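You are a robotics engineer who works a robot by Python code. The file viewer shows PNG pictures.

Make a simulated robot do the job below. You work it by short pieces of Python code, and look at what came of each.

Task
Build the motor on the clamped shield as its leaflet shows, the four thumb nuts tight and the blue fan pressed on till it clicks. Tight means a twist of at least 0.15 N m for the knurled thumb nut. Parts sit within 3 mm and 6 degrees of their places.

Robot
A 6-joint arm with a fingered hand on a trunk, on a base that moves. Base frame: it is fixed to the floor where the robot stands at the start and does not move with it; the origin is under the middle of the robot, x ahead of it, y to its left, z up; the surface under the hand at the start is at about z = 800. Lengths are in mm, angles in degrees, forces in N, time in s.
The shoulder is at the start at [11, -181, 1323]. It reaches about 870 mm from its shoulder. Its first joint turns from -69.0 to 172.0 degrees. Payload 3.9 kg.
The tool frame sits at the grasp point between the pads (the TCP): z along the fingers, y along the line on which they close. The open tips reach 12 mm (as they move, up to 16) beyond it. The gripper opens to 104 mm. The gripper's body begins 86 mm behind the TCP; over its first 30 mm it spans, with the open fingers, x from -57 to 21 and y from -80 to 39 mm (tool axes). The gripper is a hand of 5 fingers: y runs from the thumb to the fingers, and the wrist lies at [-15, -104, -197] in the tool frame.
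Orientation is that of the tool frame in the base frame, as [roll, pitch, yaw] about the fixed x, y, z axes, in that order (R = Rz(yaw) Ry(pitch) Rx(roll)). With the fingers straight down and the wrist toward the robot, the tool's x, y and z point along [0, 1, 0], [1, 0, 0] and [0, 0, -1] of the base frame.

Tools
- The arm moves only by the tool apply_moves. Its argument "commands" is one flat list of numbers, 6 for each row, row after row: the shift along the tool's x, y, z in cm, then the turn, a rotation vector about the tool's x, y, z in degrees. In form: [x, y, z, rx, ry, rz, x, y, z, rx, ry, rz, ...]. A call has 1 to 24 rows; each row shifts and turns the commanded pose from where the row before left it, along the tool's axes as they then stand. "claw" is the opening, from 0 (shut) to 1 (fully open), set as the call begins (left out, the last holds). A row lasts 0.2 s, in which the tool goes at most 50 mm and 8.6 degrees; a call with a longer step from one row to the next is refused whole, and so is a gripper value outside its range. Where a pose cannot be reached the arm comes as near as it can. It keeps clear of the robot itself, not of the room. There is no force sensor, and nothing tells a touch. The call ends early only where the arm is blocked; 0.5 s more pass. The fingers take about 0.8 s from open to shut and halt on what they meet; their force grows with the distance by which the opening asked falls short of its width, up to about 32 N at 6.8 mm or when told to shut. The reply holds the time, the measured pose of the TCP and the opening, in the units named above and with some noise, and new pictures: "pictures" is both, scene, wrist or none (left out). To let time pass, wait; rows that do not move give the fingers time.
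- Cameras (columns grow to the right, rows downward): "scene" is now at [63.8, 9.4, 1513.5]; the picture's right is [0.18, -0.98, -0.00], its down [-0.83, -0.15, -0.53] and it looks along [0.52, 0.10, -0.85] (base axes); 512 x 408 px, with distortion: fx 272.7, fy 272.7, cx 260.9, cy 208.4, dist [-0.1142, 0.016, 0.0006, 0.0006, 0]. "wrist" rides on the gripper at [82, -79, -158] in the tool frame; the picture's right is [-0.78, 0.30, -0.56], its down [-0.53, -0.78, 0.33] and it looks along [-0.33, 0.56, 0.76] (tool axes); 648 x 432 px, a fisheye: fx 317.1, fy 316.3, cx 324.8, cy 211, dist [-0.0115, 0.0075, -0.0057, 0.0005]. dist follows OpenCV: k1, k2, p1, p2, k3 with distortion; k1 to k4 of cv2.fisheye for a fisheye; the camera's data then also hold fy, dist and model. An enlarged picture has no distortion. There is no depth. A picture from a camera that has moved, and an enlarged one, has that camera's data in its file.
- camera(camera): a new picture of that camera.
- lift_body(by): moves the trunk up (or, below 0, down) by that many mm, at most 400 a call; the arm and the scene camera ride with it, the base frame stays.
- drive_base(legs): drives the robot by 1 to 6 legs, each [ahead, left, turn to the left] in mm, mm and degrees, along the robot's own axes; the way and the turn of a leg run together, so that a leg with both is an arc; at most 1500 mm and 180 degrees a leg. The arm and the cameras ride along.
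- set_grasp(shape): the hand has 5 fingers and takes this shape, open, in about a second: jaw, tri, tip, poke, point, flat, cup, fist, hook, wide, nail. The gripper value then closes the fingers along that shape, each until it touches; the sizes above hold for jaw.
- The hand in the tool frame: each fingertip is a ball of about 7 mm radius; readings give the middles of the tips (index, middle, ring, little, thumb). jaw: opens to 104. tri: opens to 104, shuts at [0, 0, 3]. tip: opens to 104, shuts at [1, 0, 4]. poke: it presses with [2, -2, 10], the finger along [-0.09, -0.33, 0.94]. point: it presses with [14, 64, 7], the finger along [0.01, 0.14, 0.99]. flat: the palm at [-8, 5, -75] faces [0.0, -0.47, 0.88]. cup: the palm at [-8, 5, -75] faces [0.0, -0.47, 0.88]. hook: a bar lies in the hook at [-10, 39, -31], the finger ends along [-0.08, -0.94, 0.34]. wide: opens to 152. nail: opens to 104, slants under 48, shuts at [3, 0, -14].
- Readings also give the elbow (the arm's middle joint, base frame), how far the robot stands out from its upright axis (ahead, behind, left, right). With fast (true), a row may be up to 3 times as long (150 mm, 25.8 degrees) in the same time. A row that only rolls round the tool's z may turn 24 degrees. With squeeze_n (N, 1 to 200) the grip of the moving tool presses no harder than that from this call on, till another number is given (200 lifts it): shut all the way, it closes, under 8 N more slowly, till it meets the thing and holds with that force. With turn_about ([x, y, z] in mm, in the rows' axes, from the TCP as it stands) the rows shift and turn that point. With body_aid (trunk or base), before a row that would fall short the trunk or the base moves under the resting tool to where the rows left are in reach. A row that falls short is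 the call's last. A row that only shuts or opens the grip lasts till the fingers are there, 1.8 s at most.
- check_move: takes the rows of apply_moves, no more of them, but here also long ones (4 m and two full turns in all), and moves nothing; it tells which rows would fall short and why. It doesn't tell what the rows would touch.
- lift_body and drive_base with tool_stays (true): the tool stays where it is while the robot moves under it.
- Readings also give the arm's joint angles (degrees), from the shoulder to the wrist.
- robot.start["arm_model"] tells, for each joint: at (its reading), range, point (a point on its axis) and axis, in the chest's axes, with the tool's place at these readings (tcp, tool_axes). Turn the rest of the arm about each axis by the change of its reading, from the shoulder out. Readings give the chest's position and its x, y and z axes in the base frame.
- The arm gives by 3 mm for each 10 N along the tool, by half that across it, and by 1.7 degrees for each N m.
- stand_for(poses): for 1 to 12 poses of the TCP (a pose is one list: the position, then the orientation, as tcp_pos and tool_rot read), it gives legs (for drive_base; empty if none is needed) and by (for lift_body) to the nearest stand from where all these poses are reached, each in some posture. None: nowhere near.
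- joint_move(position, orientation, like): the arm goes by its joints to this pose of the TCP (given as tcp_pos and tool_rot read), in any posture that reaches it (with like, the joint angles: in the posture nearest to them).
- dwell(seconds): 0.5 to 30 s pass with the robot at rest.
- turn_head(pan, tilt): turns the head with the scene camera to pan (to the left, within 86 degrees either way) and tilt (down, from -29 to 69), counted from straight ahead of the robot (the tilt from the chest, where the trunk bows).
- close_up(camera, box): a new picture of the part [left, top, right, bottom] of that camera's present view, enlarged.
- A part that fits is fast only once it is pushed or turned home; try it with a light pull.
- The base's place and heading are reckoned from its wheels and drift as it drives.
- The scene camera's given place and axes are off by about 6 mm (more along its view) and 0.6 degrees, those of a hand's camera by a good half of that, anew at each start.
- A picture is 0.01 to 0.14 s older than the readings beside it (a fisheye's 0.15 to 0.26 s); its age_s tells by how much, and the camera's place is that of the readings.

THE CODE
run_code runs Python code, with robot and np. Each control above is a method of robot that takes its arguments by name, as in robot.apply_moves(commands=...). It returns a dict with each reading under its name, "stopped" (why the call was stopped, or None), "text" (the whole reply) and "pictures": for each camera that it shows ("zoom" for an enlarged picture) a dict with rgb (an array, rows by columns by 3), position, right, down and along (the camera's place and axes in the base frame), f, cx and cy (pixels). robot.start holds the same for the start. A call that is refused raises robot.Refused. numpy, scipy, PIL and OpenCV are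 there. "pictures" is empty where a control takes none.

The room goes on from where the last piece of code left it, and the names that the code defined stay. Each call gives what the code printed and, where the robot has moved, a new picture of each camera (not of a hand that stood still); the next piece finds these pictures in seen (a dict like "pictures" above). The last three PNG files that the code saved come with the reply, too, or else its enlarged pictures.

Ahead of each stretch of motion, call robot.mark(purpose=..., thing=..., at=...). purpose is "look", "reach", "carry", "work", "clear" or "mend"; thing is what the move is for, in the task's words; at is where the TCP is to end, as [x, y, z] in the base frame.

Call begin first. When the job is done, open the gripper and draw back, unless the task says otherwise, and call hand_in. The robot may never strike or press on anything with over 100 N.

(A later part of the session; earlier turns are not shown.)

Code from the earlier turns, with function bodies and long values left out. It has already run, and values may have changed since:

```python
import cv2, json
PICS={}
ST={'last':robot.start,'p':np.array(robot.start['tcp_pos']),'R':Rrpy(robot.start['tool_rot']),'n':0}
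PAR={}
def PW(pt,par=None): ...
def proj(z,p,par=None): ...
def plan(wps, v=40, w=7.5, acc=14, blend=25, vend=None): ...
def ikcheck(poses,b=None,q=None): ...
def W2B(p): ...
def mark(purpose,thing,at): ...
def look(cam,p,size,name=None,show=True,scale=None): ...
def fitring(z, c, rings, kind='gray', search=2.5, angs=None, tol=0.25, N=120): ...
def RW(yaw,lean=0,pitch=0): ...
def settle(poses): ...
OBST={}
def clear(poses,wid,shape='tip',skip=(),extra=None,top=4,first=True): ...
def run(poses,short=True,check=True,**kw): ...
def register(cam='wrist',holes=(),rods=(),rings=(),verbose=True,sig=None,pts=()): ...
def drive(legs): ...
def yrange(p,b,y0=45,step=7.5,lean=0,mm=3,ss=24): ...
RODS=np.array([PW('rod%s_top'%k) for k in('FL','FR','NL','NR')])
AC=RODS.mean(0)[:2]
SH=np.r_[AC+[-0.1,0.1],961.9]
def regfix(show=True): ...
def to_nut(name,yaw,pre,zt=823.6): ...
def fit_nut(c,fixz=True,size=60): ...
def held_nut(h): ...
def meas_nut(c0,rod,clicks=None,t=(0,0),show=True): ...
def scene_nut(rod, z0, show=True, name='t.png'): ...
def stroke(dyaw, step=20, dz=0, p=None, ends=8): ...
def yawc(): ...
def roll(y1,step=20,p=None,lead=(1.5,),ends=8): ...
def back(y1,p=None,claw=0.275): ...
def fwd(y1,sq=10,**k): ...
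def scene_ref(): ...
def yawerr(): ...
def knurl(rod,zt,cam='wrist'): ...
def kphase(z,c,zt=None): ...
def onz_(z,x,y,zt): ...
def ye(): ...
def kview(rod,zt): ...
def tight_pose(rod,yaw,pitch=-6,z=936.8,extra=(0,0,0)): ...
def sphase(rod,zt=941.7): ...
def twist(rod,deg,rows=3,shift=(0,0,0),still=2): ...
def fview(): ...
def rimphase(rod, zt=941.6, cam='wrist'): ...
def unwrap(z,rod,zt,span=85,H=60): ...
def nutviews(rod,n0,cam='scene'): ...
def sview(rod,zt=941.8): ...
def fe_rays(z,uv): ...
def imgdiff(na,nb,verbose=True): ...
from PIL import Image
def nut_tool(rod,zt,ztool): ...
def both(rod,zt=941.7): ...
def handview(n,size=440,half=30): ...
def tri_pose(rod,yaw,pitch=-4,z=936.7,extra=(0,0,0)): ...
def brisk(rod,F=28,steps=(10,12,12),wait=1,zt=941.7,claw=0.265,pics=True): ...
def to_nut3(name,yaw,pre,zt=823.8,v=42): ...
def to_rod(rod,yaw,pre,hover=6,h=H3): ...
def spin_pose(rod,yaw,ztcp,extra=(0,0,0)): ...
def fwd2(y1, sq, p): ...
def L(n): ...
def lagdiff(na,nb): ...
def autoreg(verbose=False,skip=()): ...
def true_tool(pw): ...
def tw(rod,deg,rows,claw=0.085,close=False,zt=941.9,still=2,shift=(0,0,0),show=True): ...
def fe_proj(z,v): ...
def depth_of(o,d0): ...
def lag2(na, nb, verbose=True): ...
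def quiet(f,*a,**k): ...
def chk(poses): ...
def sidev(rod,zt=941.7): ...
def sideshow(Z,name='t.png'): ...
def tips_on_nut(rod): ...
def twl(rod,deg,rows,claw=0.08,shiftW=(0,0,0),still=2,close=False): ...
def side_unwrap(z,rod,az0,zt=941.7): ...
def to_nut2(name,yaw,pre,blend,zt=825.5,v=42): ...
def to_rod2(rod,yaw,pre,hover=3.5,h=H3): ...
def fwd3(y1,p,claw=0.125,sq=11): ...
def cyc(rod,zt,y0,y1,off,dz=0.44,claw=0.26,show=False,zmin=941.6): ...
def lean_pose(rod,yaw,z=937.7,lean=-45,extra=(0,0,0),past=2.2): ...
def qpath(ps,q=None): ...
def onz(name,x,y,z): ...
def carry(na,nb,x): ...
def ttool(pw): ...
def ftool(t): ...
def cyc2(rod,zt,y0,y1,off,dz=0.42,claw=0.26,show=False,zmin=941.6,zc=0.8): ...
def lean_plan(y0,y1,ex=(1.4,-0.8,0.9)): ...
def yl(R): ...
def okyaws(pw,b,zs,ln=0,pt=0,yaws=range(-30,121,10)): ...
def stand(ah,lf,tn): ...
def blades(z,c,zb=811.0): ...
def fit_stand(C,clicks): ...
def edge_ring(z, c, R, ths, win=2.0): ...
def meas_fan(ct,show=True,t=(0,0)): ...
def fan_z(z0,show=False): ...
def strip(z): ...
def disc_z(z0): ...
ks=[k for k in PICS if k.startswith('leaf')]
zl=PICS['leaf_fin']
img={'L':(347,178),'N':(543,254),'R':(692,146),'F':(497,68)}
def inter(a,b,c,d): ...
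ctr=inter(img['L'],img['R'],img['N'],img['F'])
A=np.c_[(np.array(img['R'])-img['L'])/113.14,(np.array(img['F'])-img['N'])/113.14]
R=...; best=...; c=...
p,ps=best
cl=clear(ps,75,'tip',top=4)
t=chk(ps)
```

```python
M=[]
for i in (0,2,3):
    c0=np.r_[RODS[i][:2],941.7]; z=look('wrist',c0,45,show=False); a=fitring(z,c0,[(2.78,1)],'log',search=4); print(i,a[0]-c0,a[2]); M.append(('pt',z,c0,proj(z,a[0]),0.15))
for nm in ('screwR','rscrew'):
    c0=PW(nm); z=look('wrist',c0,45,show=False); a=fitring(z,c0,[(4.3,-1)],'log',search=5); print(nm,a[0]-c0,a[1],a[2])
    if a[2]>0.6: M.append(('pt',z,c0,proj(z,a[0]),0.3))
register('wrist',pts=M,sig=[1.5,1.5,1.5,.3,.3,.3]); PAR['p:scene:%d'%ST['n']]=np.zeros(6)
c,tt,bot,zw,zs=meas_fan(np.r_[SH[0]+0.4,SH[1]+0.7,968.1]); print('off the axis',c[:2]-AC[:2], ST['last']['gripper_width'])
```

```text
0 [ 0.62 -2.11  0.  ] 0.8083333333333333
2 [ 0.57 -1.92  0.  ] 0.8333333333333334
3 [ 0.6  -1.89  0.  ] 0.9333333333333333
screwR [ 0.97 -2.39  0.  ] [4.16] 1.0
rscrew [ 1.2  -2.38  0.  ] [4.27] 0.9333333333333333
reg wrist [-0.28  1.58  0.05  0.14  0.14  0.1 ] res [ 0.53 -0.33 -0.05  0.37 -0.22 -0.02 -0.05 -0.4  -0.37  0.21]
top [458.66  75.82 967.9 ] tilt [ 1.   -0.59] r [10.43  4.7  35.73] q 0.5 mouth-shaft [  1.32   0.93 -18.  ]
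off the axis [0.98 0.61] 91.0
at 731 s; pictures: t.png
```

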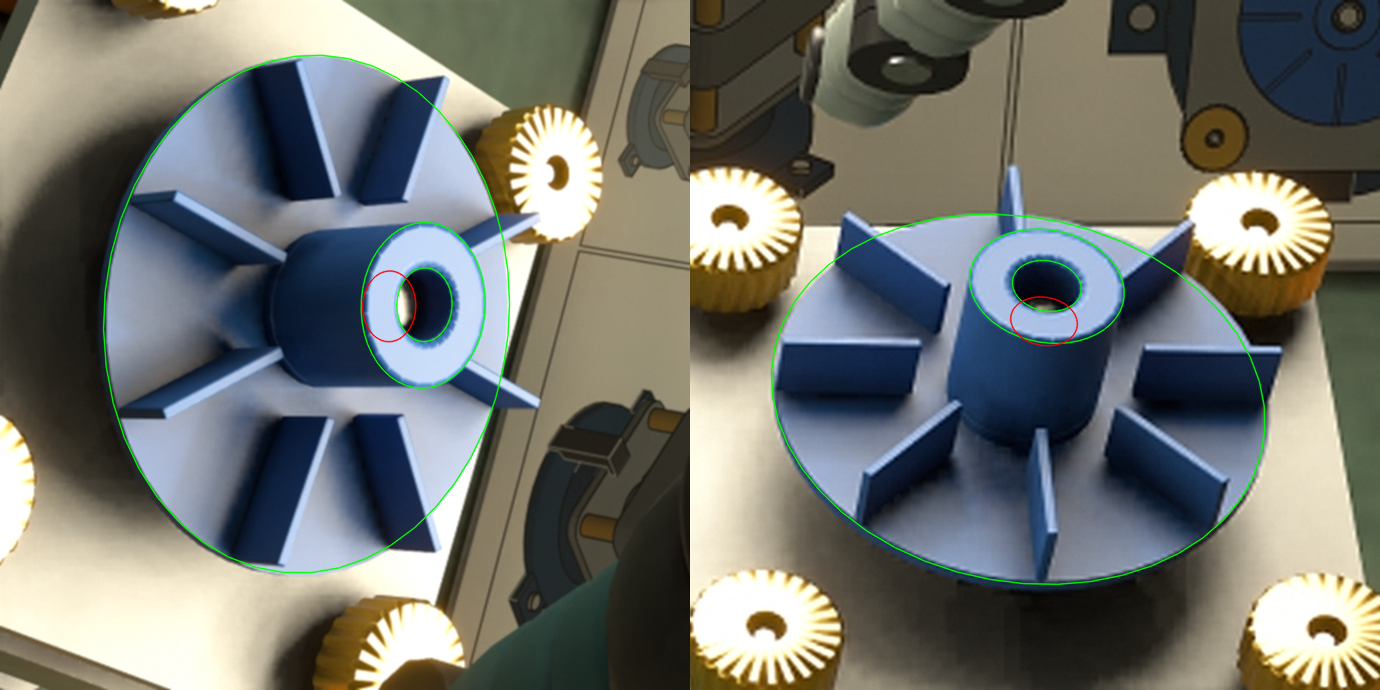

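Request:
hand_in()

```text
Handed in.
```

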